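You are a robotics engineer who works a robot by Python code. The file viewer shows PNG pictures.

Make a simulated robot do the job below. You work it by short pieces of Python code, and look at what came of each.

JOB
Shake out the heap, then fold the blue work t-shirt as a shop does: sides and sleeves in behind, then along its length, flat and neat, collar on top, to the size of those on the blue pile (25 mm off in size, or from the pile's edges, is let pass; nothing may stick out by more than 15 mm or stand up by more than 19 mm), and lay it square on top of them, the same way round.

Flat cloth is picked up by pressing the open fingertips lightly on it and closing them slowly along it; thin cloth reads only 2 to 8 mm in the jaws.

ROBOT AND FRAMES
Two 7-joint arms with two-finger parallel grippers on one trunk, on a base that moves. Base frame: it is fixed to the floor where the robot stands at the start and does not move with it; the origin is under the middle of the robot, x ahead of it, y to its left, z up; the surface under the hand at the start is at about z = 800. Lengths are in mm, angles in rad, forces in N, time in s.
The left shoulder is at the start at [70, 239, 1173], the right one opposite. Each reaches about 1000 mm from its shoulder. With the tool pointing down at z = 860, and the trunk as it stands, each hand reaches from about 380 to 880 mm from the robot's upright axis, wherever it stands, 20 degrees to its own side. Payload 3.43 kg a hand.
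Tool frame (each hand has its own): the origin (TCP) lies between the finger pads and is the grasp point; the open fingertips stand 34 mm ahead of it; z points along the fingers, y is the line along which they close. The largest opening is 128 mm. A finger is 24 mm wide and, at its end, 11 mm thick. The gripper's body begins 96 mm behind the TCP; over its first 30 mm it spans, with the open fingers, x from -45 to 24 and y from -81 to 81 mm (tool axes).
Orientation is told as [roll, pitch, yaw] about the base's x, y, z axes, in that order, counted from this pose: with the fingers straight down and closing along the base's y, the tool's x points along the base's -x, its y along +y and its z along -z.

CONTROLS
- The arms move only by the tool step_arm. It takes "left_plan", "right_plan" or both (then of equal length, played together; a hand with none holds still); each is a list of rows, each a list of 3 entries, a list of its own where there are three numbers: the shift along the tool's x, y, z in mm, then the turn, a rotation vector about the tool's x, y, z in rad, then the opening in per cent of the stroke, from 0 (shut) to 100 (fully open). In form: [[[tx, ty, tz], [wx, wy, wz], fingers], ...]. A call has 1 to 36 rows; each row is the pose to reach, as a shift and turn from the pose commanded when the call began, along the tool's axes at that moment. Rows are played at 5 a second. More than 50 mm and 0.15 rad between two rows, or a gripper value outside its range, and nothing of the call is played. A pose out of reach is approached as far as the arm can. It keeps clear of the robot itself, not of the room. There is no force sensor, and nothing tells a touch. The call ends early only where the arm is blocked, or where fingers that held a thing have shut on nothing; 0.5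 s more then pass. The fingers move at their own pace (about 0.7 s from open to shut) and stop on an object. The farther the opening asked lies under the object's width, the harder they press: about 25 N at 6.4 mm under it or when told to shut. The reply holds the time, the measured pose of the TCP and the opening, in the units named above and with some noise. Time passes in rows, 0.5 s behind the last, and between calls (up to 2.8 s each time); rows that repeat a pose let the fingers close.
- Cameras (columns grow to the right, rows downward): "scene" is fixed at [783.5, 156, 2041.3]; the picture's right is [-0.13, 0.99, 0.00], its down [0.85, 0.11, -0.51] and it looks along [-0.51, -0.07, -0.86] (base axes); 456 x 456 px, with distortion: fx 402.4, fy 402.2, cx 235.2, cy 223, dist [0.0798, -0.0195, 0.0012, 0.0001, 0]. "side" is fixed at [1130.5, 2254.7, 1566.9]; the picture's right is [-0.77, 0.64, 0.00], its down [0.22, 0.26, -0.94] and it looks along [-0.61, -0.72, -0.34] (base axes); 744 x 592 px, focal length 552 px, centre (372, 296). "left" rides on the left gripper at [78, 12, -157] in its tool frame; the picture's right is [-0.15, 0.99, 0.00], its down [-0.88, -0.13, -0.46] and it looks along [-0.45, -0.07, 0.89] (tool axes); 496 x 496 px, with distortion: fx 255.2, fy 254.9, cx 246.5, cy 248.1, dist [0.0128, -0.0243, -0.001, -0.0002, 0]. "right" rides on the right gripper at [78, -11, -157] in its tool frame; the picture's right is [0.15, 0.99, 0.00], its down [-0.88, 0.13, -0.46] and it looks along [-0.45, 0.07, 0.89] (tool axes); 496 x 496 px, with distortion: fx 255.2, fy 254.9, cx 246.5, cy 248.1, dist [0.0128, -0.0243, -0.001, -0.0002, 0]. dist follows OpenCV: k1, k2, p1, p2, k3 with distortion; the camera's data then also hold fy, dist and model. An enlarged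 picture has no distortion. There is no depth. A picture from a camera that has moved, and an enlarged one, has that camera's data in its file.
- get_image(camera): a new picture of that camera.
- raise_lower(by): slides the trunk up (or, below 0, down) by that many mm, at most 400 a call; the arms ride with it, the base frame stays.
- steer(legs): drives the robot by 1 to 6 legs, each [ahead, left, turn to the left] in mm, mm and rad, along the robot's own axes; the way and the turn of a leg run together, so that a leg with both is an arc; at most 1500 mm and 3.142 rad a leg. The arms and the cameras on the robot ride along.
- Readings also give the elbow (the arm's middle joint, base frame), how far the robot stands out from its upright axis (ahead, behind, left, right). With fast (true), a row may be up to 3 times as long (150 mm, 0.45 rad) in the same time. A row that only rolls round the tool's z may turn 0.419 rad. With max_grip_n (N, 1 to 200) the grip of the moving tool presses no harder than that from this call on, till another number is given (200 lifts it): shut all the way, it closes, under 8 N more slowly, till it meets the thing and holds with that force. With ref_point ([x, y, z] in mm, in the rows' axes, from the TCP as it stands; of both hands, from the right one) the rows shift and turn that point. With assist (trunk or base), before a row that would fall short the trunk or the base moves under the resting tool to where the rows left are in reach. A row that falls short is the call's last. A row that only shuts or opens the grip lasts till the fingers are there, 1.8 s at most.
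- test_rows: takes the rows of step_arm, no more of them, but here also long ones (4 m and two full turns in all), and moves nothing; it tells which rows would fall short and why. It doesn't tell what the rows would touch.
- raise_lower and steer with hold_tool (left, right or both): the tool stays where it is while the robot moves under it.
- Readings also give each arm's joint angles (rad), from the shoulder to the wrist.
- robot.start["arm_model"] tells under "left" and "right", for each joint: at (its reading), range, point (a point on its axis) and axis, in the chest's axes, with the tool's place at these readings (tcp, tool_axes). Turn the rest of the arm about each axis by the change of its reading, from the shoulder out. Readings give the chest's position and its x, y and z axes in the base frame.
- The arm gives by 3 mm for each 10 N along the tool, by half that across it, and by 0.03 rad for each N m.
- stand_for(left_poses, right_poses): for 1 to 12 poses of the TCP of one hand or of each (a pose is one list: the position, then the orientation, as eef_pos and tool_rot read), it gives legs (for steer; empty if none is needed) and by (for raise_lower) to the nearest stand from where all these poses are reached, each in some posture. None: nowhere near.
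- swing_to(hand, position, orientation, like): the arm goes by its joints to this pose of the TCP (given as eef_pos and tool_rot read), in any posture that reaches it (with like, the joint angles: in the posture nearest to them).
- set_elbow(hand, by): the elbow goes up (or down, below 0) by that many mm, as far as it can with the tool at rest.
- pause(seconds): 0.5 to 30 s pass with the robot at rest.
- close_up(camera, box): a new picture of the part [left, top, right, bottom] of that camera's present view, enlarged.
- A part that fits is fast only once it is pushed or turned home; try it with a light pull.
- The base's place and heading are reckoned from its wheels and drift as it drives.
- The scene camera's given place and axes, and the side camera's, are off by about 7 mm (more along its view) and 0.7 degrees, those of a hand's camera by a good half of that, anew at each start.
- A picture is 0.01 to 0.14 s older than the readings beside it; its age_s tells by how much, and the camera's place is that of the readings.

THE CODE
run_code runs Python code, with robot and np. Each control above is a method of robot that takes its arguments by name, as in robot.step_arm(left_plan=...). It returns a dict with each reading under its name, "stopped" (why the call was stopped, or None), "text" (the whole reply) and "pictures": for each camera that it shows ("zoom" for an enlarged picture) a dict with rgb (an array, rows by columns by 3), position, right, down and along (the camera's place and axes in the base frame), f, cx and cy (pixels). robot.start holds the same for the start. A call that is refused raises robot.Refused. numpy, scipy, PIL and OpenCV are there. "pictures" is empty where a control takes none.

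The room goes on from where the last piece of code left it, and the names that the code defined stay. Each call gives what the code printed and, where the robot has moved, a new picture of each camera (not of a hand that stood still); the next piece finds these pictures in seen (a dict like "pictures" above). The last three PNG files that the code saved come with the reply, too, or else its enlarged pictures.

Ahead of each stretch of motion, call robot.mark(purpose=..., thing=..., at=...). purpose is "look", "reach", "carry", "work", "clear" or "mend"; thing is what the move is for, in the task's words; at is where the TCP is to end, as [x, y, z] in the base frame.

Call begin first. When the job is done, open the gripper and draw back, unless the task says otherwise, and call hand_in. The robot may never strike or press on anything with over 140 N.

Request:
begin()

```text
The code runs in /workdir/runs/start0.
clock: 0.0
left_eef_pos: [463.4, 241.5, 1161.0]
left_tool_rot: [0.0, 0.002, 0.002]
left_opening: 128.0
left_joint angles: [2.18, 0.866, -1.681, 2.082, -1.054, 1.688, -1.915]
left_elbow: [320.0, 545.0, 1343.0]
right_eef_pos: [488.1, -186.2, 1139.3]
right_tool_rot: [0.0, 0.002, 0.0]
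right_opening: 128.0
right_joint angles: [2.039, 0.733, -1.583, 2.035, -1.126, 1.681, -1.817]
right_elbow: [374.0, -502.0, 1326.0]
trunk travel left (down, up): [-653.0, 287.0]
robot x, y, heading: [0.4, -1.8, -0.002]
stands out: [540.0, 300.0, 620.0, 570.0]
chest position: [4.3, 0.3, 1172.7]
chest axes: [[1.0, 0.0, -0.0036], [0.0, 1.0, -0.0002], [0.0036, 0.0002, 1.0]]
at 0 s; pictures: scene, right, left, side
```

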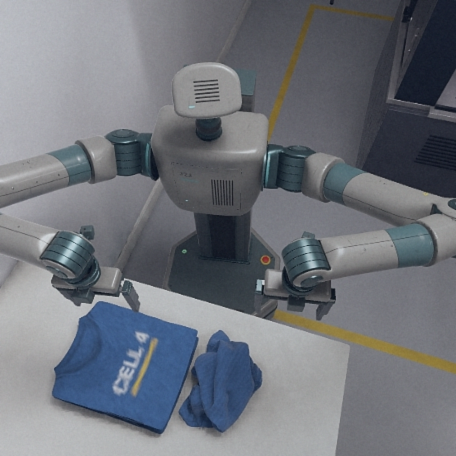

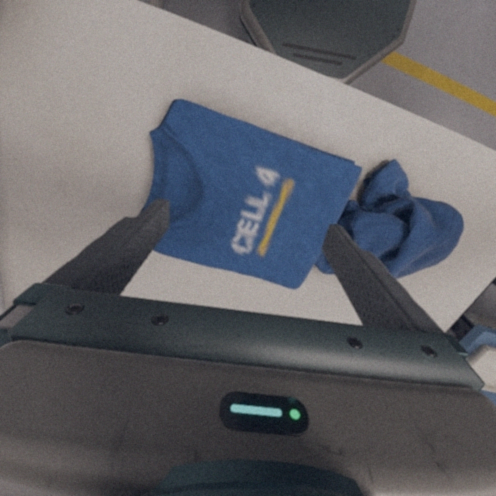

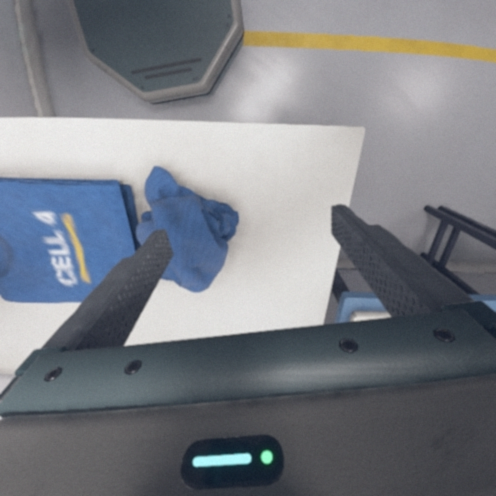

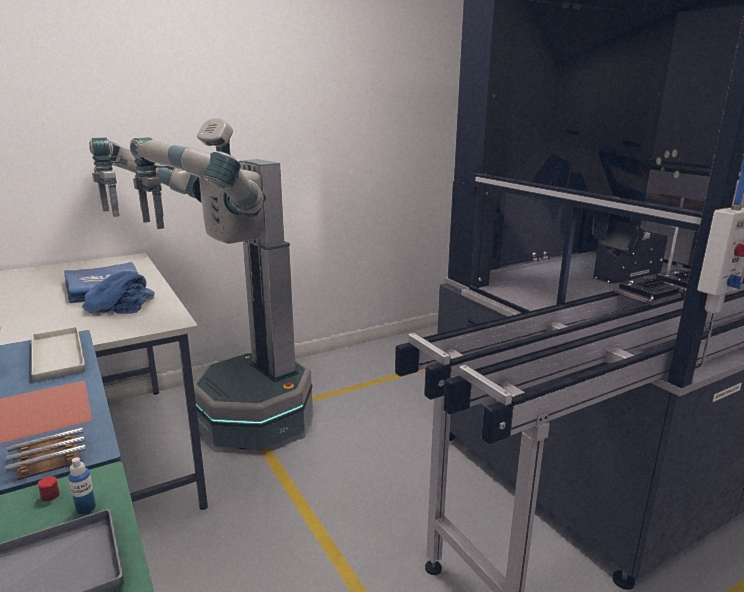

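```python
import numpy as np, cv2
from PIL import Image
print(robot.start.keys())
print(robot.start['arm_model'])
for k,p in robot.start['pictures'].items():
    print(k,{a:(b if a!='rgb' else b.shape) for a,b in p.items()})
z1=robot.close_up(camera='scene',box=[30,270,290,456])
z2=robot.close_up(camera='side',box=[0,220,220,400])
print({a:(b if a!='rgb' else b.shape) for a,b in z1['pictures']['zoom'].items()})
```

```text
dict_keys(['stopped', 'text', 'clock', 'left_eef_pos', 'left_tool_rot', 'left_opening', 'left_joint angles', 'left_elbow', 'right_eef_pos', 'right_tool_rot', 'right_opening', 'right_joint angles', 'right_elbow', 'trunk travel left (down, up)', 'robot x, y, heading', 'stands out', 'chest position', 'chest axes', 'pictures', 'arm_model'])
{'left': {'at': [2.18079, 0.86568, -1.68023, 2.08288, -1.05383, 1.68808, -1.9141], 'range': [[-1.15192, 2.96706], [-0.40143, 2.56563], [-2.56563, 2.56563], [0.03491, 2.51327], [-2.86234, 2.86234], [-2.00713, 2.00713], [-3.00197, 3.00197]], 'point': [[65.7, 163.0, 0.6], [65.7, 239.2, 0.7], [133.8, 337.0, 48.6], [315.0, 544.4, 171.9], [377.0, 455.0, 200.9], [453.6, 241.1, 228.2], [453.9, 241.1, 173.2]], 'axis': [[0.0, -1.0, -0.0002], [-0.5758, -0.0002, 0.8176], [-0.5299, -0.7615, -0.3733], [0.5044, 0.0709, -0.8606], [-0.3347, 0.9348, -0.1191], [0.9412, 0.3377, 0.0051], [-0.0056, 0.0003, 1.0]], 'slides': [False, False, False, False, False, False, False], 'tcp': [455.0, 241.0, -7.8], 'tool_axes': [[-1.0, -0.0011, -0.0056], [-0.0011, 1.0, -0.0003], [0.0056, -0.0003, -1.0]]}, 'right': {'at': [2.03924, 0.73374, -1.58301, 2.0347, -1.12521, 1.6811, -1.81724], 'range': [[-1.15192, 2.96706], [-0.40143, 2.56563], [-2.56563, 2.56563], [0.03491, 2.51327], [-2.86234, 2.86234], [-2.00713, 2.00713], [-3.00197, 3.00197]], 'point': [[65.7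, -163.6, 0.6], [65.7, -239.7, 0.5], [150.7, -325.8, 43.9], [368.7, -502.4, 154.7], [422.9, -407.3, 180.9], [478.4, -186.7, 206.5], [478.7, -186.7, 151.5]], 'axis': [[0.0, -1.0, -0.0002], [0.4547, 0.0002, -0.8906], [0.6614, -0.6698, 0.3375], [-0.4474, 0.0089, 0.8943], [0.2424, 0.9637, 0.1116], [-0.9696, 0.2445, -0.0056], [0.0058, 0.0001, -1.0]], 'slides': [False, False, False, False, False, False, False], 'tcp': [479.8, -186.7, -29.5], 'tool_axes': [[-1.0, 0.0006, -0.0058], [0.0006, 1.0, 0.0001], [0.0058, 0.0001, -1.0]]}}
scene {'position': array([ 783.5,  156. , 2041.3]), 'right': array([-0.1288,  0.9917,  0.    ]), 'down': array([ 0.8516,  0.1106, -0.5123]), 'along': array([-0.5081, -0.066 , -0.8588]), 'f': 402.4, 'cx': 235.2, 'cy': 223.0, 'fy': 402.2, 'dist': array([ 0.0798, -0.0195,  0.0012,  0.0001,  0.    ]), 'model': 'radial', 'age_s': 0.068, 'rgb': (456, 456, 3)}
right {'position': array([ 410. , -198.4, 1296. ]), 'right': array([-0.1466,  0.9892,  0.001 ]), 'down': array([0.8809, 0.1301, 0.4551]), 'along': array([ 0.4501,  0.0676, -0.8904]), 'f': 255.2, 'cx': 246.5, 'cy': 248.1, 'fy': 254.9, 'dist': array([ 0.0128, -0.0243, -0.001 , -0.0002,  0.    ]), 'model': 'radial', 'age_s': 0.044, 'rgb': (496, 496, 3)}
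left {'position': array([ 386.3,  253.2, 1317.7]), 'right': array([1.444e-01, 9.895e-01, 2.000e-04]), 'down': array([ 0.8813, -0.1287,  0.4548]), 'along': array([ 0.4501, -0.0655, -0.8905]), 'f': 255.2, 'cx': 246.5, 'cy': 248.1, 'fy': 254.9, 'dist': array([ 0.0128, -0.0243, -0.001 , -0.0002,  0.    ]), 'model': 'radial', 'age_s': 0.032, 'rgb': (496, 496, 3)}
side {'position': array([1130.5, 2254.7, 1566.9]), 'right': array([-0.7651,  0.6439,  0.    ]), 'down': array([ 0.2192,  0.2605, -0.9403]), 'along': array([-0.6054, -0.7194, -0.3404]), 'f': 552.4, 'cx': 372.0, 'cy': 296.0, 'age_s': 0.034, 'rgb': (592, 744, 3)}
{'position': array([ 783.5,  156. , 2041.3]), 'right': array([-0.1288,  0.9917,  0.    ]), 'down': array([ 0.8516,  0.1106, -0.5123]), 'along': array([-0.5081, -0.066 , -0.8588]), 'f': 717.1, 'cx': 358.5, 'cy': 44.9, 'age_s': 0.068, 'rgb': (456, 456, 3)}
at 0 s; pictures: 002_zoom.png, 003_zoom.png
```

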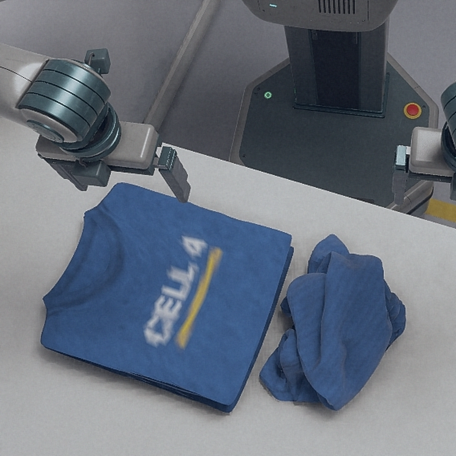

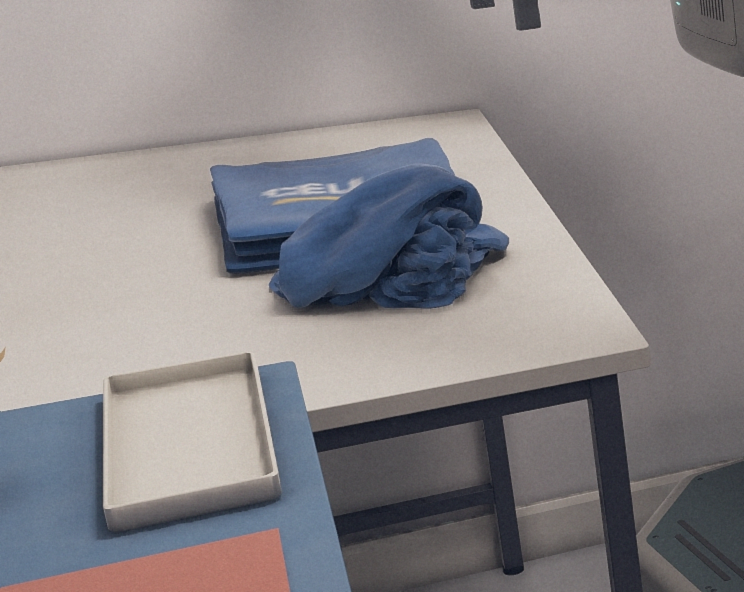

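```python
from scipy.spatial.transform import Rotation as Rot
def K_of(p): return np.array([[p['f'],0,p['cx']],[0,p.get('fy',p['f']),p['cy']],[0,0,1.]])
def Rc(p): return np.array([p['right'],p['down'],p['along']])
def proj(p,X):
    X=np.atleast_2d(np.array(X,float)); c=(X-p['position'])@Rc(p).T
    x=c[:,0]/c[:,2]; y=c[:,1]/c[:,2]
    if 'dist' in p and p['dist'] is not None:
        k1,k2,p1,p2,k3=p['dist']; r2=x*x+y*y
        r2c=np.minimum(r2,4)
        s=1+k1*r2c+k2*r2c**2+k3*r2c**3
        x,y=x*s+2*p1*x*y+p2*(r2+2*x*x), y*s+p1*(r2+2*y*y)+2*p2*x*y
    u=np.stack([p['f']*x+p['cx'],p.get('fy',p['f'])*y+p['cy']],1)
    u[c[:,2]<=1]=-1e4
    return u
def ray(p,uv):
    uv=np.array(uv,float).reshape(-1,1,2)
    d=np.array(p['dist'],float) if 'dist' in p and p['dist'] is not None else np.zeros(5)
    n=cv2.undistortPoints(uv,K_of(p),d).reshape(-1,2)
    r=np.c_[n,np.ones(len(n))]@Rc(p)
    return r/np.linalg.norm(r,axis=1,keepdims=True)
def onz(p,uv,z=800):
    r=ray(p,uv); t=(z-p['position'][2])/r[:,2]
    return p['position']+r*t[:,None]
def tri(obs):
    A=np.zeros((3,3)); b=np.zeros(3)
    for p,uv in obs:
        r=ray(p,uv)[0]; M=np.eye(3)-np.outer(r,r); A+=M; b+=M@p['position']
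    X=np.linalg.solve(A,b)
    return X,[np.round(proj(p,X)[0]-uv,1) for p,uv in obs]
def ortho(p,z=800,xr=(200,1200),yr=(-900,600),s=0.6,grid=100):
    # rows: x increasing downward, cols: y increasing right (as scene camera)
    xs=np.arange(xr[0],xr[1],1/s); ys=np.arange(yr[0],yr[1],1/s)
    XX,YY=np.meshgrid(xs,ys,indexing='ij')
    uv=proj(p,np.c_[XX.ravel(),YY.ravel(),np.full(XX.size,z)]).reshape(len(xs),len(ys),2).astype(np.float32)
    im=cv2.remap(np.ascontiguousarray(p['rgb']),uv[...,0],uv[...,1],cv2.INTER_CUBIC)
    if grid:
        ov=im.copy()
        for x in range(int(np.ceil(xr[0]/grid)*grid),int(xr[1]),grid):
            r=int(round((x-xr[0])*s)); cv2.line(ov,(0,r),(im.shape[1],r),(255,255,0),1)
        for y in range(int(np.ceil(yr[0]/grid)*grid),int(yr[1]),grid):
            c=int(round((y-yr[0])*s)); cv2.line(ov,(c,0),(c,im.shape[0]),(255,255,0),1)
        im=cv2.addWeighted(im,0.72,ov,0.28,0)
        for x in range(int(np.ceil(xr[0]/grid)*grid),int(xr[1]),grid):
            r=int(round((x-xr[0])*s)); cv2.putText(im,str(x),(0,r-2),0,0.38,(255,0,0),1)
        for y in range(int(np.ceil(yr[0]/grid)*grid),int(yr[1]),grid):
            c=int(round((y-yr[0])*s)); cv2.putText(im,str(y),(c+2,11),0,0.38,(255,0,0),1)
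    return im
def save(n,im): Image.fromarray(np.ascontiguousarray(im)).save(n)
P0=robot.start['pictures']
save('o_scene.png',ortho(P0['scene']))
save('o_side.png',ortho(P0['side'],xr=(200,1600),yr=(-1200,1000),s=0.45))
save('o_hand.png',np.vstack([ortho(P0['right'],xr=(200,900)),ortho(P0['left'],xr=(200,900))]))
```

```text
at 0 s; pictures: o_scene.png, o_side.png, o_hand.png
```

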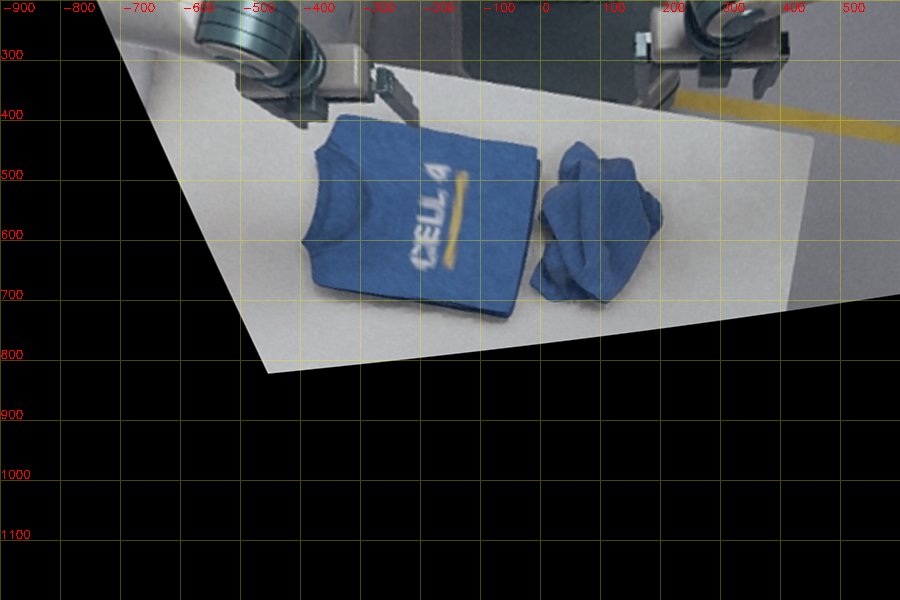

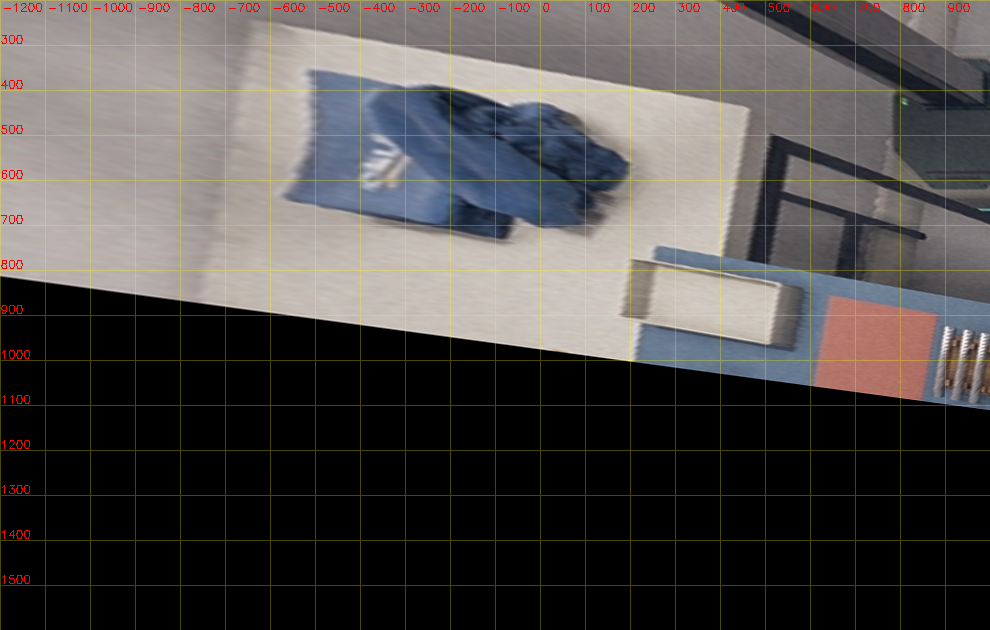

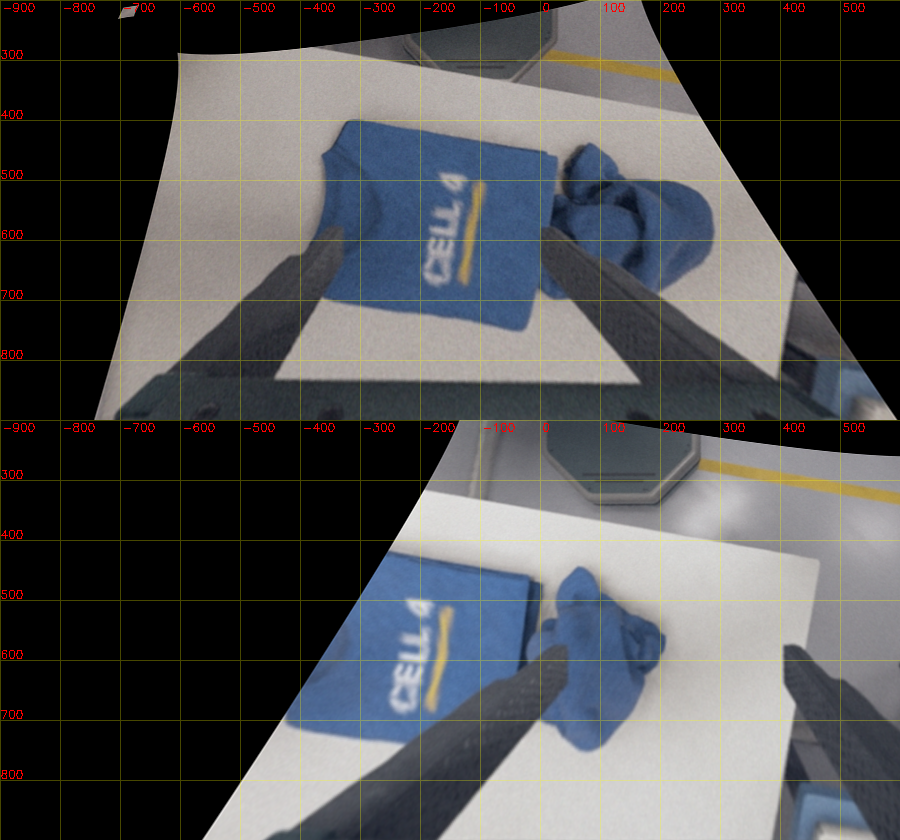

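```python
Z={}
Z['sc_heap']=robot.close_up(camera='scene',box=[165,320,285,440])['pictures']['zoom']
Z['sc_pile']=robot.close_up(camera='scene',box=[45,290,205,450])['pictures']['zoom']
Z['sd']=robot.close_up(camera='side',box=[50,240,174,339])['pictures']['zoom']
Z['r_heap']=robot.close_up(camera='right',box=[310,140,480,310])['pictures']['zoom']
Z['l_heap']=robot.close_up(camera='left',box=[110,150,260,300])['pictures']['zoom']
Z['r_pile']=robot.close_up(camera='right',box=[140,80,370,310])['pictures']['zoom']
save('a.png',np.hstack([Z['sc_heap']['rgb'],Z['sc_pile']['rgb']]))
save('b.png',Z['sd']['rgb'])
save('c.png',np.hstack([Z['r_heap']['rgb'],Z['l_heap']['rgb'],Z['r_pile']['rgb']]))
```

```text
at 0 s; pictures: a.png, b.png, c.png
```

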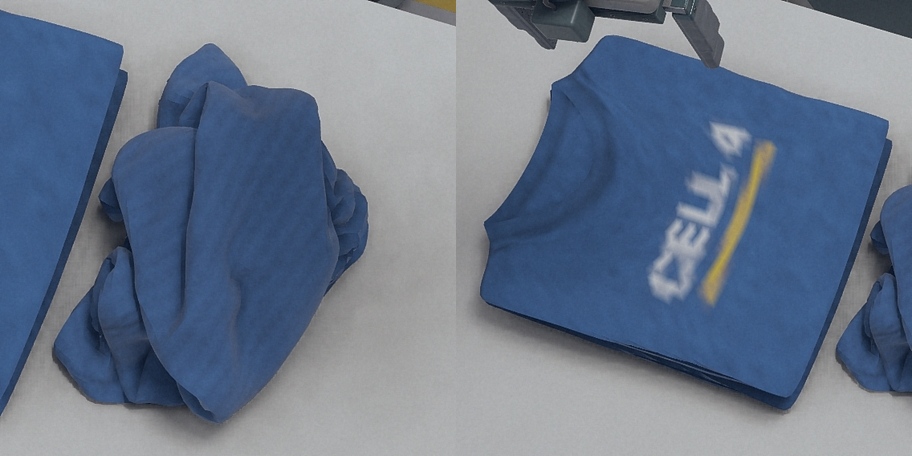

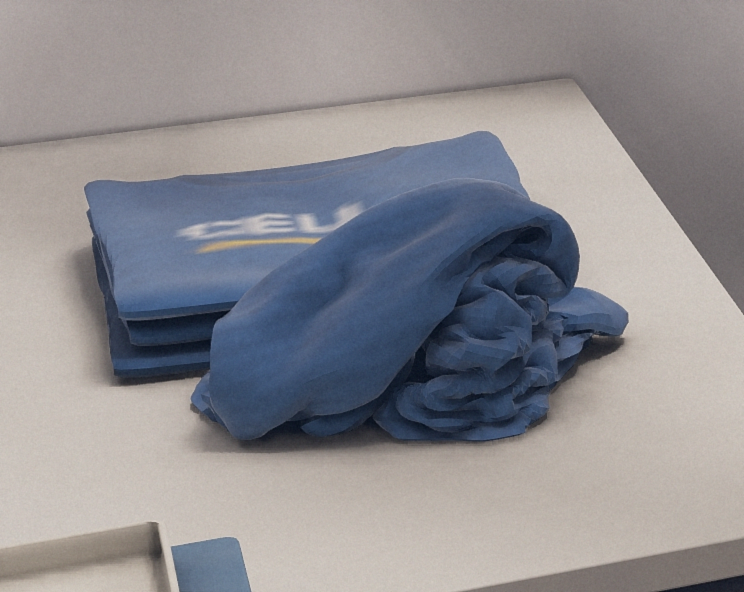

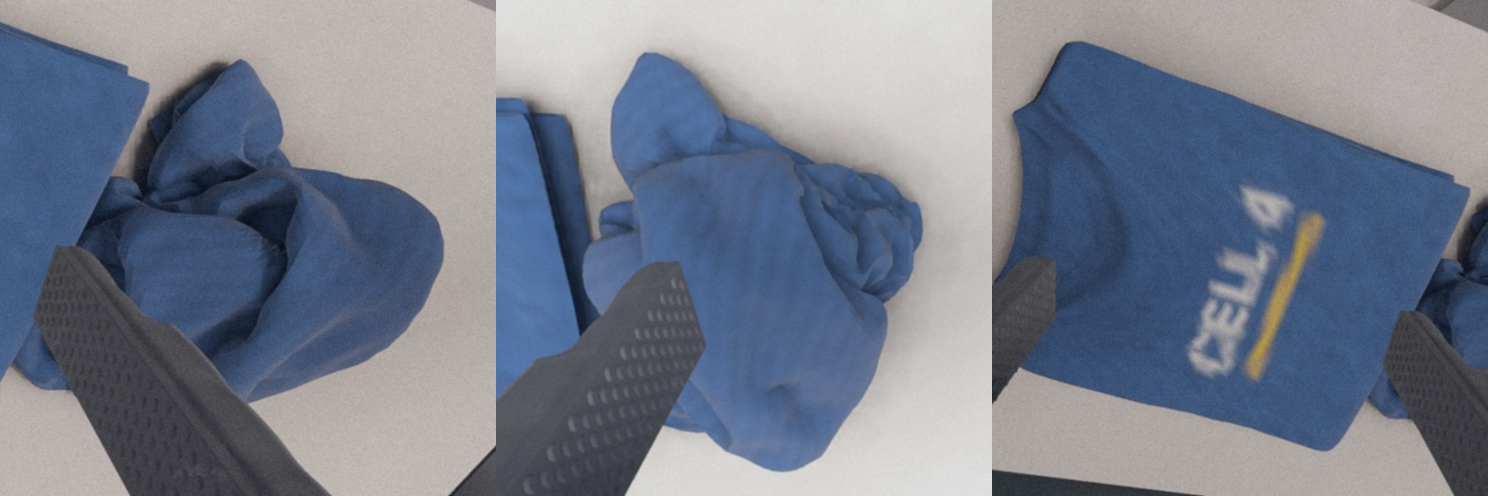

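```python
np.set_printoptions(precision=1,suppress=True,linewidth=150)
print('near collar',tri([(Z['sc_pile'],(151,35)),(Z['r_pile'],(80,42)),(Z['sd'],(490,132))]))
print('near bottom',tri([(Z['sc_pile'],(432,122)),(Z['r_pile'],(463,176)),(Z['l_heap'],(30,114))]))
print('far bottom',tri([(Z['sc_pile'],(339,397)),(Z['r_pile'],(338,450)),(Z['sd'],(118,312))]))
print('far collar',tri([(Z['sc_pile'],(25,297)),(Z['sd'],(87,184))]))
print('4',tri([(Z['sc_pile'],(311,146)),(Z['r_pile'],(320,219))]))
print('table corner',tri([(P0['scene'],(349,345)),(P0['left'],(364,127)),(P0['side'],(197,322.5))]))
print('heap tip',tri([(Z['sc_heap'],(211,44)),(Z['r_heap'],(241,61)),(Z['l_heap'],(153,53)),(Z['sd'],(628,315))]))
print('heap far',tri([(Z['sc_heap'],(217,421)),(Z['sd'],(235,430))]))
print('heap top',tri([(Z['sc_heap'],(300,92)),(Z['l_heap'],(295,155)),(Z['sd'],(560,215))]))
for nm,p,uvs in [('side',P0['side'],[(197,322.5),(142,253),(0,270),(95,345)]),('scene',P0['scene'],[(349,345),(336,455),(22,260),(0,288)])]:
    print(nm,onz(p,uvs,800))
```

```text
near collar (array([ 405.9, -308.7,  852.7]), [array([ 3.6, -2.1]), array([-5.9,  7.2]), array([3.2, 0.2])])
near bottom (array([456.3,  -1.1, 833.5]), [array([ 0.1, -0.4]), array([-2.1,  8.9]), array([ -4.4, -11.6])])
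far bottom (array([722.8, -41.6, 849.1]), [array([-3.2,  1.4]), array([0.2, 4.9]), array([10.7,  3.5])])
far collar (array([ 677.2, -351.7,  855.6]), [array([-0.4,  0.6]), array([ 0.8, -0.3])])
4 (array([ 498.9, -114. ,  850.8]), [array([ 2.8, -2.1]), array([-3.5,  2.5])])
table corner (array([432.3, 456.8, 807. ]), [array([1.2, 0.7]), array([-2.5,  0.6]), array([ 0.6, -0.5])])
heap tip (array([441.1,  70.4, 817. ]), [array([4.5, 1.4]), array([-6.9,  5.7]), array([-4.7, -1.7]), array([ 4.7, -2.1])])
heap far (array([704.9, 110.4, 810.4]), [array([ 0.4, -1.6]), array([-1.9,  0.2])])
heap top (array([494.9, 150.2, 914.6]), [array([10. ,  2.5]), array([-19.7,  17.7]), array([13.5,  4.3])])
side [[ 429.3  442.6  800. ]
 [ 258.3 -637.7  800. ]
 [ 870.3 -762.9  800. ]
 [ 764.4  410.5  800. ]]
scene [[ 428.6  455.   800. ]
 [ 716.1  413.3  800. ]
 [ 283.1 -627.1  800. ]
 [ 385.9 -655.1  800. ]]
at 0 s; pictures: none, as the robot has not moved
```

```python
from scipy.interpolate import PchipInterpolator, CubicSpline
from scipy.spatial.transform import Slerp
R0=np.diag([-1.,1,-1])
def RPY(r=0,p=0,y=0): return Rot.from_euler('xyz',[r,p,y]).as_matrix()@R0
def toRPY(R): return Rot.from_matrix(R@R0.T).as_euler('xyz')
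def Rzy(z,y):
    z=np.array(z,float); z/=np.linalg.norm(z); y=np.array(y,float); y=y-z*(y@z); y/=np.linalg.norm(y)
    return np.c_[np.cross(y,z),y,z]
S={'last':robot.start}
CMD={h:[np.array(robot.start[h+'_eef_pos'],float),RPY(*robot.start[h+'_tool_rot']),100.] for h in ('left','right')}
def meas(h,r=None):
    r=r or S['last']; return np.array(r[h+'_eef_pos'],float),RPY(*r[h+'_tool_rot'])
def ang(A,B): return np.linalg.norm(Rot.from_matrix(A.T@B).as_rotvec())
def sync(r,force=False):
    S['last']=r
    for h in CMD:
        p,R=meas(h,r)
        if force or np.linalg.norm(p-CMD[h][0])>12 or ang(R,CMD[h][1])>0.06:
            CMD[h][0],CMD[h][1]=p,R
def rep(r):
    print('t',r['clock'],'stopped',r['stopped'])
    for h in CMD: print(' ',h,np.array(r[h+'_eef_pos']),np.round(r[h+'_tool_rot'],2).tolist(),'open',r[h+'_opening'],'q',np.round(r[h+'_joint angles'],2).tolist(),'elb',r[h+'_elbow'])
def dense(h,wps,start=None,N=400):
    """wps: list of (pos,R,open), None = keep. returns dense path, smooth through the points"""
    st=start or CMD[h]
    P=[np.array(st[0],float)];Rs=[st[1]];O=[st[2]]
    for w in wps:
        P.append(P[-1] if w[0] is None else np.array(w[0],float)); Rs.append(Rs[-1] if w[1] is None else w[1]); O.append(O[-1] if w[2] is None else w[2])
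    d=[max(np.linalg.norm(P[i+1]-P[i]),ang(Rs[i],Rs[i+1])*330,1e-3) for i in range(len(P)-1)]
    s=np.r_[0,np.cumsum(d)]
    fP=PchipInterpolator(s,np.array(P)); sl=Slerp(s,Rot.from_matrix(np.array(Rs)))
    return s,fP,sl,np.array(O,float)
def ease(n,a=0.18):
    t=np.linspace(0,1,2001); v=np.minimum(1,np.minimum(t,1-t)/a+0.25); c=np.r_[0,np.cumsum((v[1:]+v[:-1])/2)]; c/=c[-1]
    return np.interp(np.arange(1,n+1)/n,t,c)
def sample(D,fr):
    s,fP,sl,O=D; q=np.clip(fr*s[-1],0,s[-1])
    return [(p,R,o) for p,R,o in zip(fP(q),sl(q).as_matrix(),np.interp(q,s,O))]
def okrows(st,rows,v,w):
    p,R=st[0],st[1]
    for a,b,_ in rows:
        if np.linalg.norm(a-p)>v or ang(R,b)>w: return False
        p,R=a,b
    return True
def path(left=None,right=None,v=46,w=0.14,nmin=1,start=None):
    W={h:x for h,x in (('left',left),('right',right)) if x is not None}
    st={h:(start[h] if start and h in start else CMD[h]) for h in W}
    D={h:dense(h,W[h],st[h]) for h in W}
    for n in range(nmin,400):
        out={h:sample(D[h],ease(n)) for h in W}
        if all(okrows(st[h],out[h],v,w) for h in W): return out
def cat(*ps):
    hs=set().union(*[p.keys() for p in ps]); out={h:[] for h in hs}
    for p in ps:
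        n=len(next(iter(p.values())))
        for h in hs: out[h]+= list(p[h]) if h in p else [out[h][-1] if out[h] else tuple(CMD[h])]*n
    return out
def endof(p): return {h:p[h][-1] for h in p}
def torows(h,poses):
    p0,Rr=CMD[h][0],CMD[h][1]
    return [[(Rr.T@(p-p0)).tolist(),Rot.from_matrix(Rr.T@R).as_rotvec().tolist(),float(np.clip(o,0,100))] for p,R,o in poses]
def test(pl):
    n=len(next(iter(pl.values()))); idx=np.unique(np.round(np.linspace(0,n-1,min(n,36))).astype(int))
    r=robot.test_rows(**{h+'_plan':torows(h,[pl[h][i] for i in idx]) for h in pl}); print('n',n,r['text'][:900]); return r
def play(pl,quiet=False,**kw):
    n=len(next(iter(pl.values()))); k=int(np.ceil(n/36)); bounds=np.round(np.linspace(0,n,k+1)).astype(int)
    for a,b in zip(bounds[:-1],bounds[1:]):
        r=robot.step_arm(**{h+'_plan':torows(h,pl[h][a:b]) for h in pl},**kw)
        for h in pl: CMD[h]=[np.array(pl[h][b-1][0]),pl[h][b-1][1],float(pl[h][b-1][2])]
        sync(r,force=bool(r['stopped']))
        if r['stopped']: print(r['text']); break
    if not quiet: rep(r)
    return r
def pic(c): return robot.get_image(camera=c)['pictures'][c]
def zoom(c,box): return robot.close_up(camera=c,box=[int(b) for b in box])['pictures']['zoom']
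def zoomat(c,X,half,base=None):
    p=base or pic(c); u=proj(p,X)[0]; H,W=p['rgb'].shape[:2]; hw=half*W/H
    u=[np.clip(u[0],hw,W-hw),np.clip(u[1],half,H-half)]
    return zoom(c,[u[0]-hw,u[1]-half,u[0]+hw,u[1]+half])
print('blue table corner',tri([(P0['side'],(88,331)),(P0['left'],(342,296))]))
pl=path(left=[([500,110,1040],RPY(0,-0.25,-0.17),60)])
test(pl)
robot.mark(purpose='reach',thing='heap (blue work t-shirt)',at=[500,110,1040])
r=play(pl)
a=zoomat('left',[470,80,830],70); b=zoomat('left',[600,110,850],110)
save('a.png',np.hstack([a['rgb'],b['rgb']]))
save('b.png',ortho(r['pictures']['left'],xr=(200,1600),yr=(-900,700),s=0.5))
```

```text
blue table corner (array([775.7, 414.5, 853.3]), [array([0.8, 0.3]), array([-0.2,  1.1])])
n 5 every row is in reach
t 2.5 stopped None
  left [ 499.   109.2 1041.2] [0.0, -0.25, -0.17] open 76.6 q [1.98, 0.6, -1.74, 2.25, -1.52, 1.38, -1.67] elb [414.1, 454.0, 1315.0]
  right [ 488.3 -186.6 1139.5] [0.0, 0.0, 0.0] open 128.0 q [2.04, 0.73, -1.58, 2.03, -1.12, 1.68, -1.82] elb [374.0, -502.0, 1326.0]
Traceback (most recent call last):
  File "code5", line 88, in <module>
    save('b.png',ortho(r['pictures']['left'],xr=(200,1600),yr=(-900,700),s=0.5))
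                       ~~~~~~~~~~~~~^^^^^^^^
KeyError: 'left'
at 3 s; pictures: scene, left, side, a.png
```

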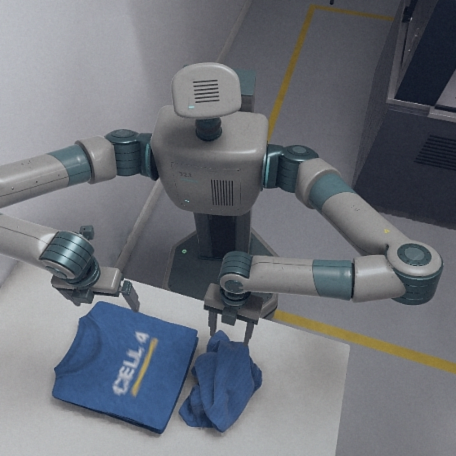

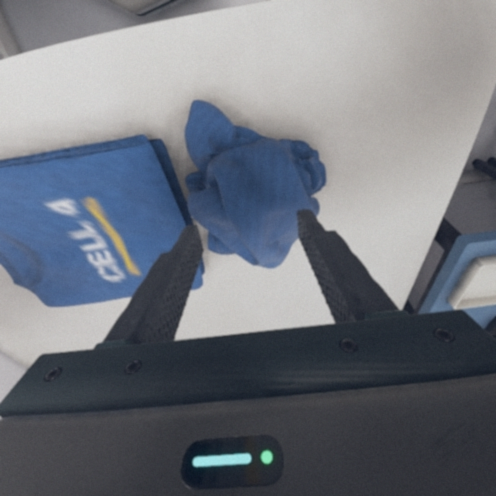

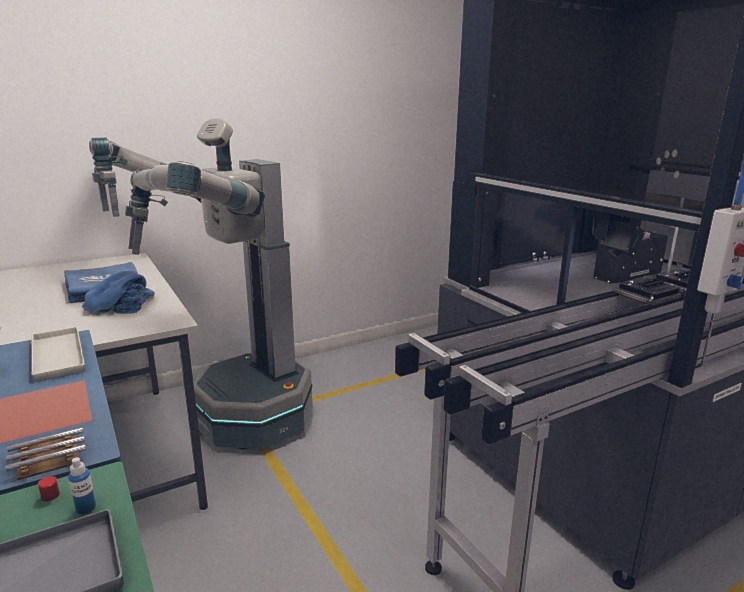

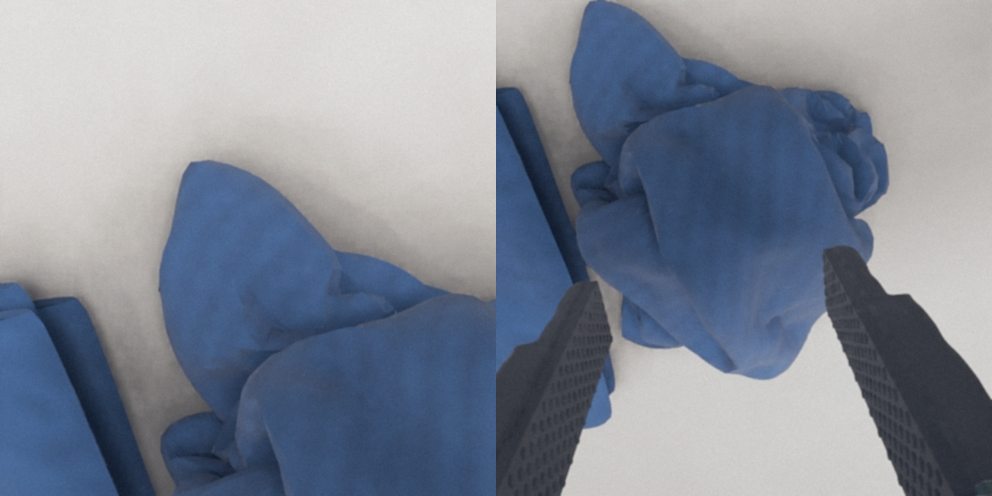

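```python
L1=seen['left']
save('b.png',ortho(L1,xr=(200,1600),yr=(-900,700),s=0.55))
a=zoom('left',[0,300,130,430]); b=zoom('right',[0,230,130,360]); c=zoom('left',[130,260,400,380])
save('a.png',np.hstack([a['rgb'],b['rgb'],c['rgb']]))
d=zoom('side',[0,250,124,349]); save('c.png',d['rgb'])
```

```text
at 3 s; pictures: b.png, a.png, c.png
```

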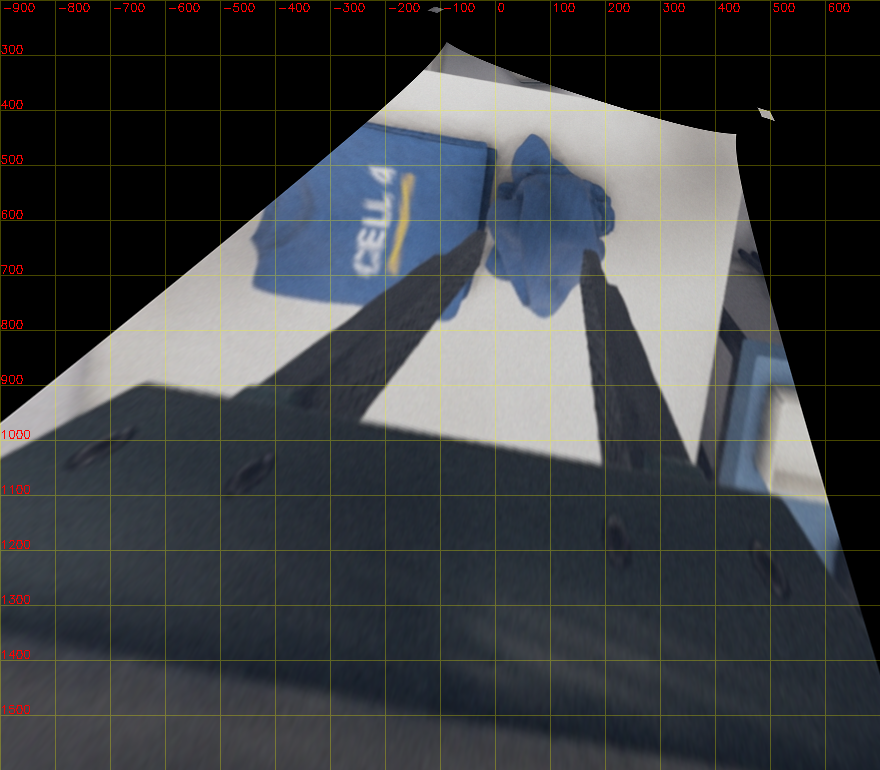

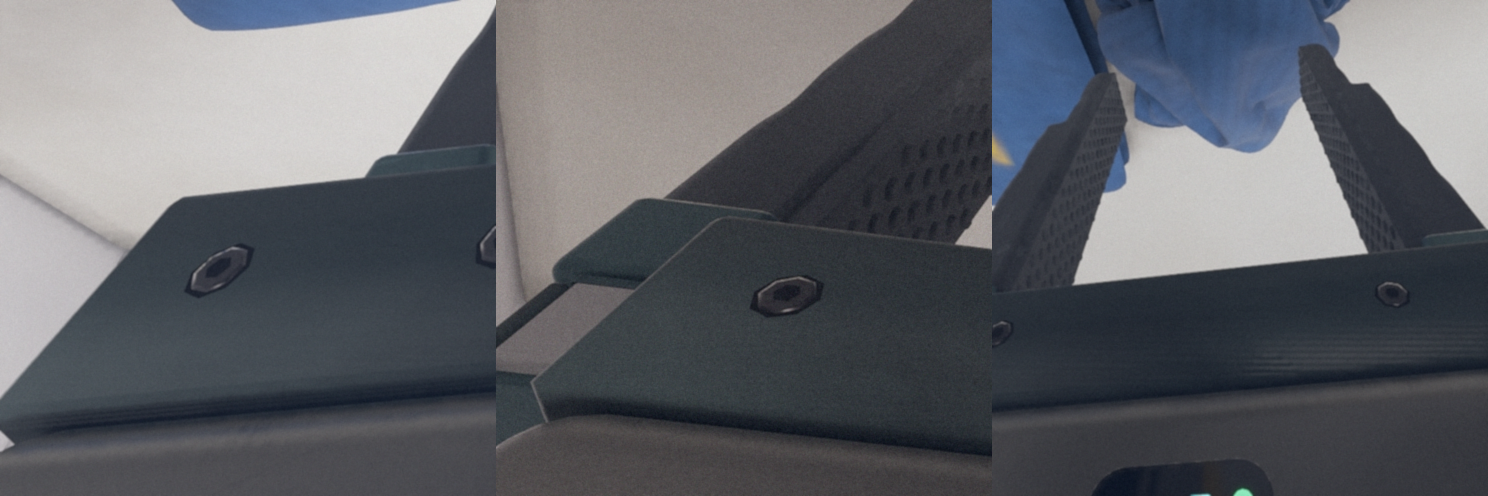

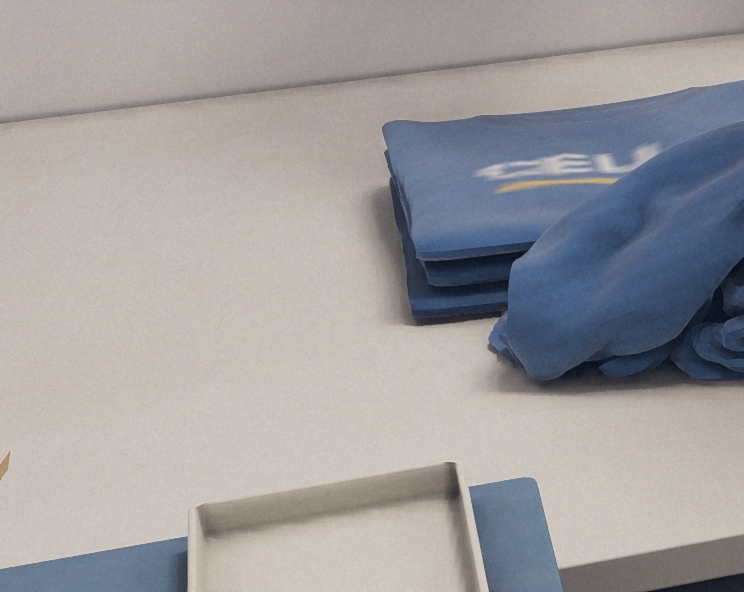

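```python
def ony(p,uv,y):
    r=ray(p,uv); t=(y-p['position'][1])/r[:,1]; return p['position']+r*t[:,None]
print(ony(Z['sd'],[(465,180),(400,195),(330,235),(550,210)],100))
print(ony(Z['sd'],[(465,180),(400,195),(330,235),(550,210)],140))
G=np.array([545,118,925.]); Rg=RPY(0,-0.25,-0.17)
pl=path(left=[([530,116,975],Rg,55),(G,Rg,55)],v=40)
pl['left']+= [(G,Rg,0)]
robot.mark(purpose='reach',thing='heap (blue work t-shirt)',at=G.tolist())
r=play(pl)
```

```text
[[543.1 100.  938.9]
 [583.4 100.  936.9]
 [628.  100.  919.7]
 [493.8 100.  908.5]]
[[554.1 140.  950.5]
 [593.5 140.  948.6]
 [637.4 140.  931.7]
 [505.6 140.  920.7]]
t 5.4 stopped None
  left [544.2 117.2 925.9] [0.0, -0.25, -0.17] open 8.1 q [1.77, 0.59, -1.87, 2.15, -1.79, 1.28, -1.71] elb [437.0, 453.0, 1238.0]
  right [ 488.3 -186.6 1139.5] [0.0, 0.0, 0.0] open 128.0 q [2.04, 0.73, -1.58, 2.03, -1.12, 1.68, -1.82] elb [374.0, -502.0, 1326.0]
at 5 s; pictures: scene, left, side
```

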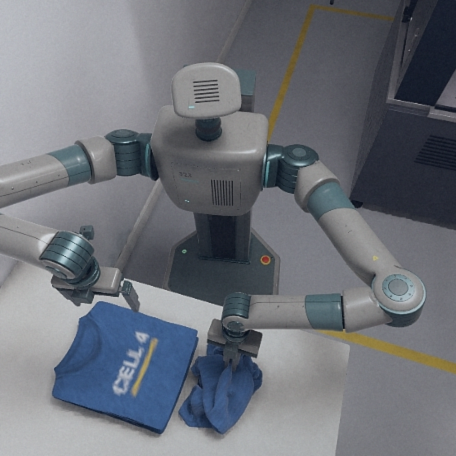

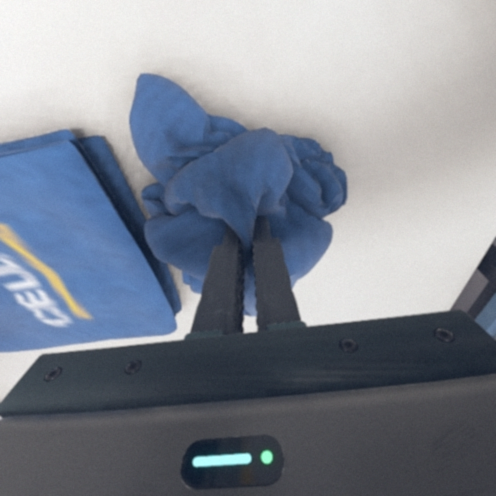

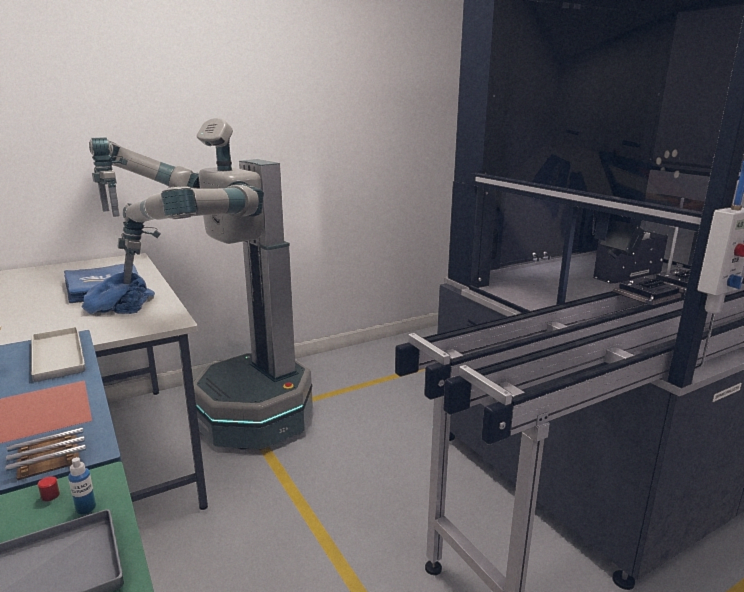

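```python
pl=path(left=[([550,130,1100],RPY(0,-0.4,-0.17),0),([560,190,1620],RPY(0,-1.45,-0.3),0)])
test(pl)
robot.mark(purpose='work',thing='shake out the blue work t-shirt',at=[560,190,1620])
r=play(pl)
a=zoom('side',[20,50,260,340]); save('a.png',a['rgb'])
```

```text
n 17 every row is in reach
t 10.0 stopped None
  left [ 558.5  189.8 1621.3] [0.01, -1.45, -0.31] open 7.8 q [2.51, 0.77, -1.36, 1.75, -1.78, 1.24, -2.26] elb [260.0, 515.0, 1442.1]
  right [ 488.3 -186.  1139.5] [0.0, 0.0, 0.0] open 128.0 q [2.04, 0.73, -1.58, 2.03, -1.12, 1.68, -1.82] elb [374.0, -502.0, 1326.0]
at 10 s; pictures: scene, left, side, a.png
```

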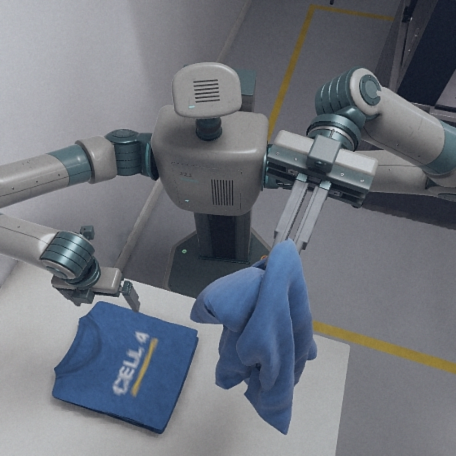

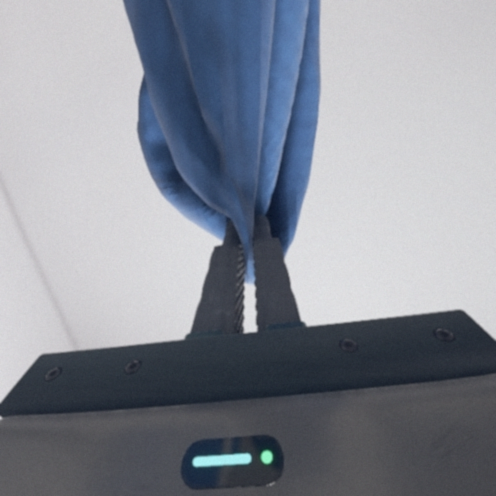

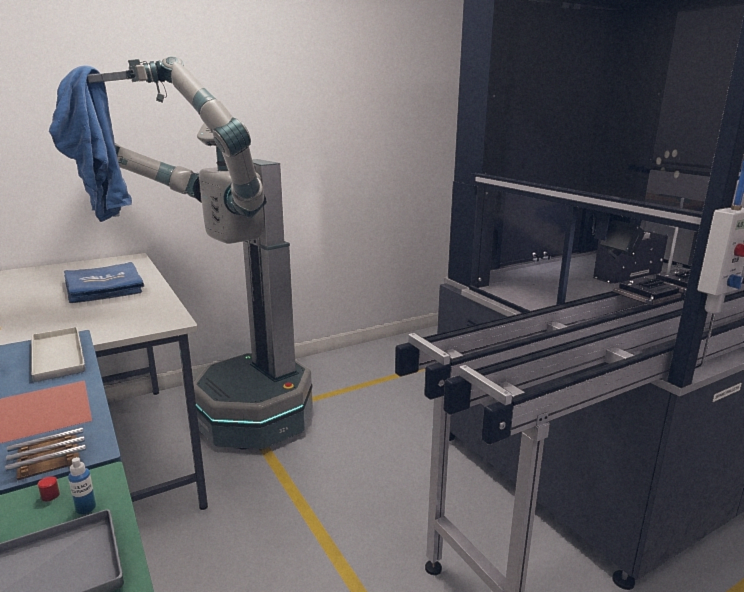

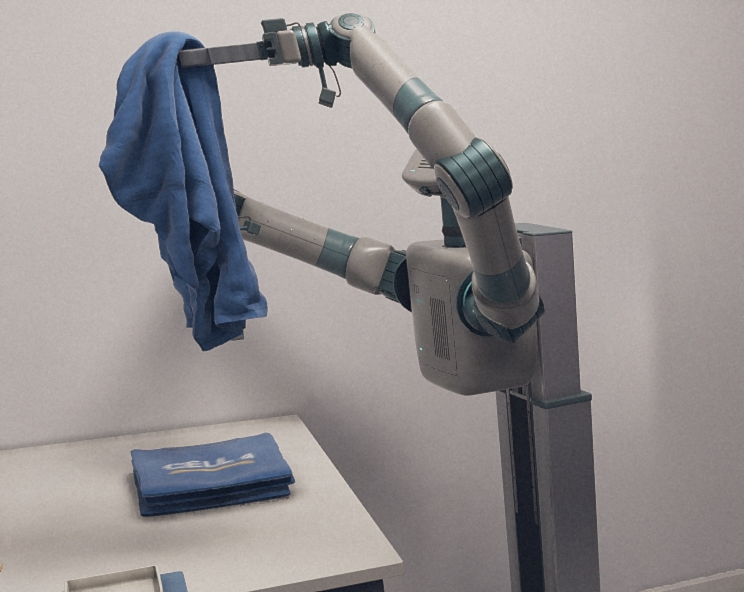

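```python
A=zoom('side',[0,55,210,225]); B=zoom('scene',[170,235,380,445]); C=zoom('side',[60,140,184,239])
D=zoom('scene',[200,330,320,450])
save('a.png',A['rgb']); save('b.png',np.hstack([B['rgb'],D['rgb']])); save('c.png',C['rgb'])
```

```text
at 11 s; pictures: a.png, b.png, c.png
```

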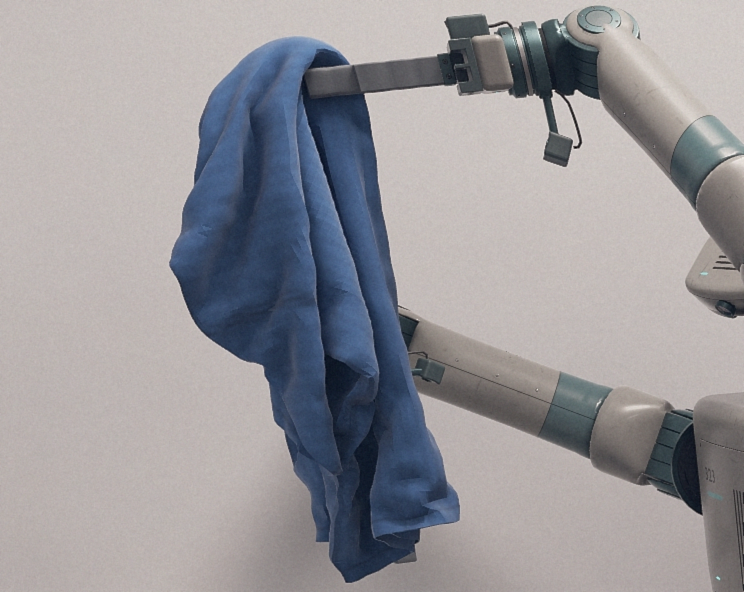

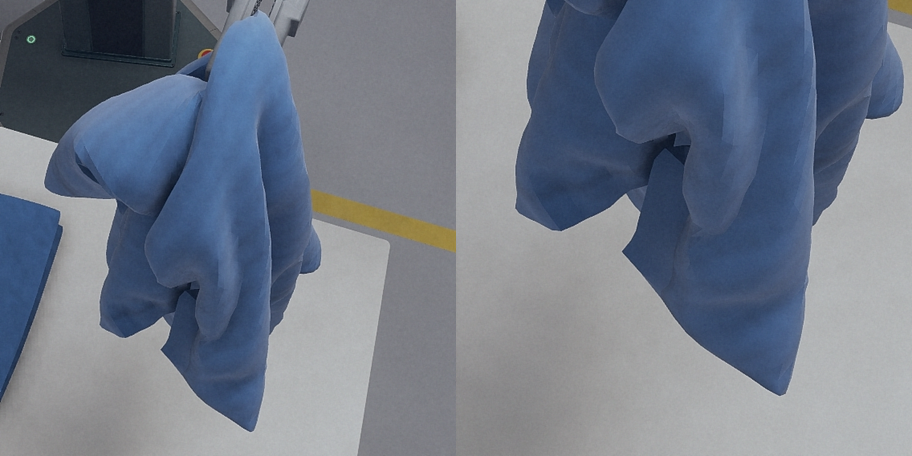

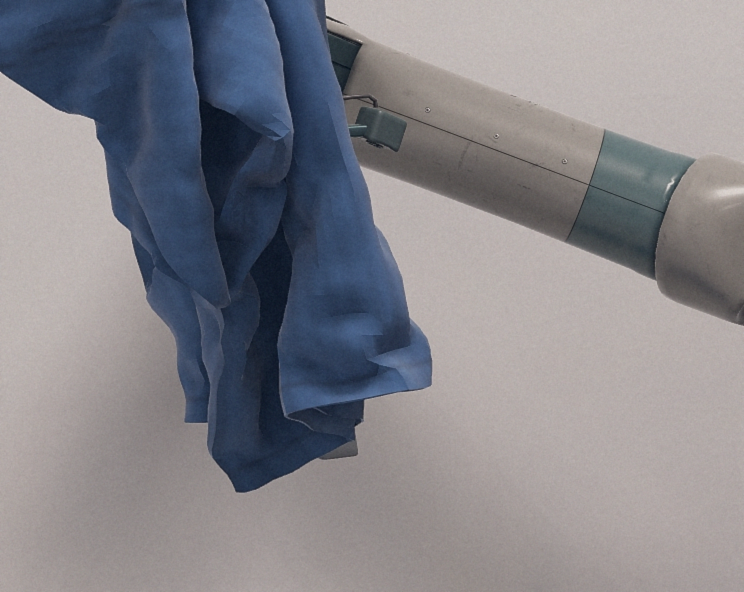

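```python
AM=robot.start['arm_model']
def fk(h,q):
    m=AM[h]; R=np.eye(3); t=np.zeros(3); pts=[];axs=[]
    for i in range(7):
        a=np.array(m['axis'][i]); a=a/np.linalg.norm(a); p=np.array(m['point'][i])
        pts.append(R@p+t); axs.append(R@a)
        Ri=Rot.from_rotvec(a*(q[i]-m['at'][i])).as_matrix()
        t=R@(p-Ri@p)+t; R=R@Ri
    return R@np.array(m['tcp'])+t, R@np.array(m['tool_axes']).T, np.array(pts), np.array(axs)
def chest(r=None):
    r=r or S['last']; return np.array(r['chest position']),np.array(r['chest axes']).T
def ik(h,q,p,R,ch=None,it=40):
    c,A=ch or chest(); p=A.T@(p-c); R=A.T@R; q=np.array(q,float); rg=np.array(AM[h]['range'])
    for _ in range(it):
        pp,RR,pts,axs=fk(h,q); e=np.r_[(p-pp)/300,Rot.from_matrix(R@RR.T).as_rotvec()]
        if np.linalg.norm(e)<1e-4: break
        J=np.vstack([np.cross(axs,pp-pts).T/300,axs.T])
        w=np.clip(np.minimum(q-rg[:,0],rg[:,1]-q)/0.3,0.02,1); Jw=J*w
        q=np.clip(q+w*(J.T@np.linalg.solve(Jw@J.T+1e-3*np.eye(6),e*min(1,0.3/np.linalg.norm(e)))),rg[:,0],rg[:,1])
    pp,RR,pts,axs=fk(h,q)
    return q,np.linalg.norm(p-pp),(pts@A.T+c)
def simik(pl,every=4):
    for h in pl:
        q=np.array(S['last'][h+'_joint angles'])
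        for i,(p,R,o) in enumerate(pl[h]):
            q,e,pts=ik(h,q,p,R)
            if i%every==0 or i==len(pl[h])-1: print(h,i,'err%.0f'%e,np.round(q,2).tolist(),'elb',pts[3].round(),'wr',pts[5].round())
TA=-0.165; TC=np.array([430.,456]); TU=np.array([np.cos(TA),np.sin(TA)]); TV=np.array([-np.sin(TA),np.cos(TA)])
def T(u,v,z): return np.r_[TC+u*TU+v*TV,z]
def Ti(p): p=np.array(p,float); d=p[...,:2]-TC; return np.stack([d@TU,d@TV,p[...,2]],-1)
def TR(r=0,p=0,y=0): return RPY(r,p,y+TA)
for h in CMD:
    c,A_=chest(); pp,RR,_,_=fk(h,S['last'][h+'_joint angles']); print(A_@pp+c, ang(A_@RR,meas(h)[1]))
robot.mark(purpose='reach',thing='blue work t-shirt',at=[480,-150,1140])
r=robot.steer(legs=[[0,118,-0.163]]); sync(r,True); rep(r); print(r['robot x, y, heading'], Ti(r['chest position']))
```

```text
[ 552.8  189.5 1623.6] 0.0021770657252837603
[ 484.1 -186.4 1141.9] 0.0038373150775052826
t 13.3 stopped None
  left [ 591.1  218.2 1621. ] [0.01, -1.45, -0.47] open 7.8 q [2.51, 0.77, -1.36, 1.75, -1.78, 1.24, -2.26] elb [349.0, 588.0, 1442.0]
  right [ 461.  -141.2 1139.5] [0.0, 0.0, -0.16] open 128.0 q [2.04, 0.73, -1.58, 2.03, -1.12, 1.68, -1.82] elb [297.0, -434.0, 1326.0]
[13.0, 117.7, -0.162] [-356.2 -399.1 1172.7]
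at 13 s; pictures: scene, right, left, side
```

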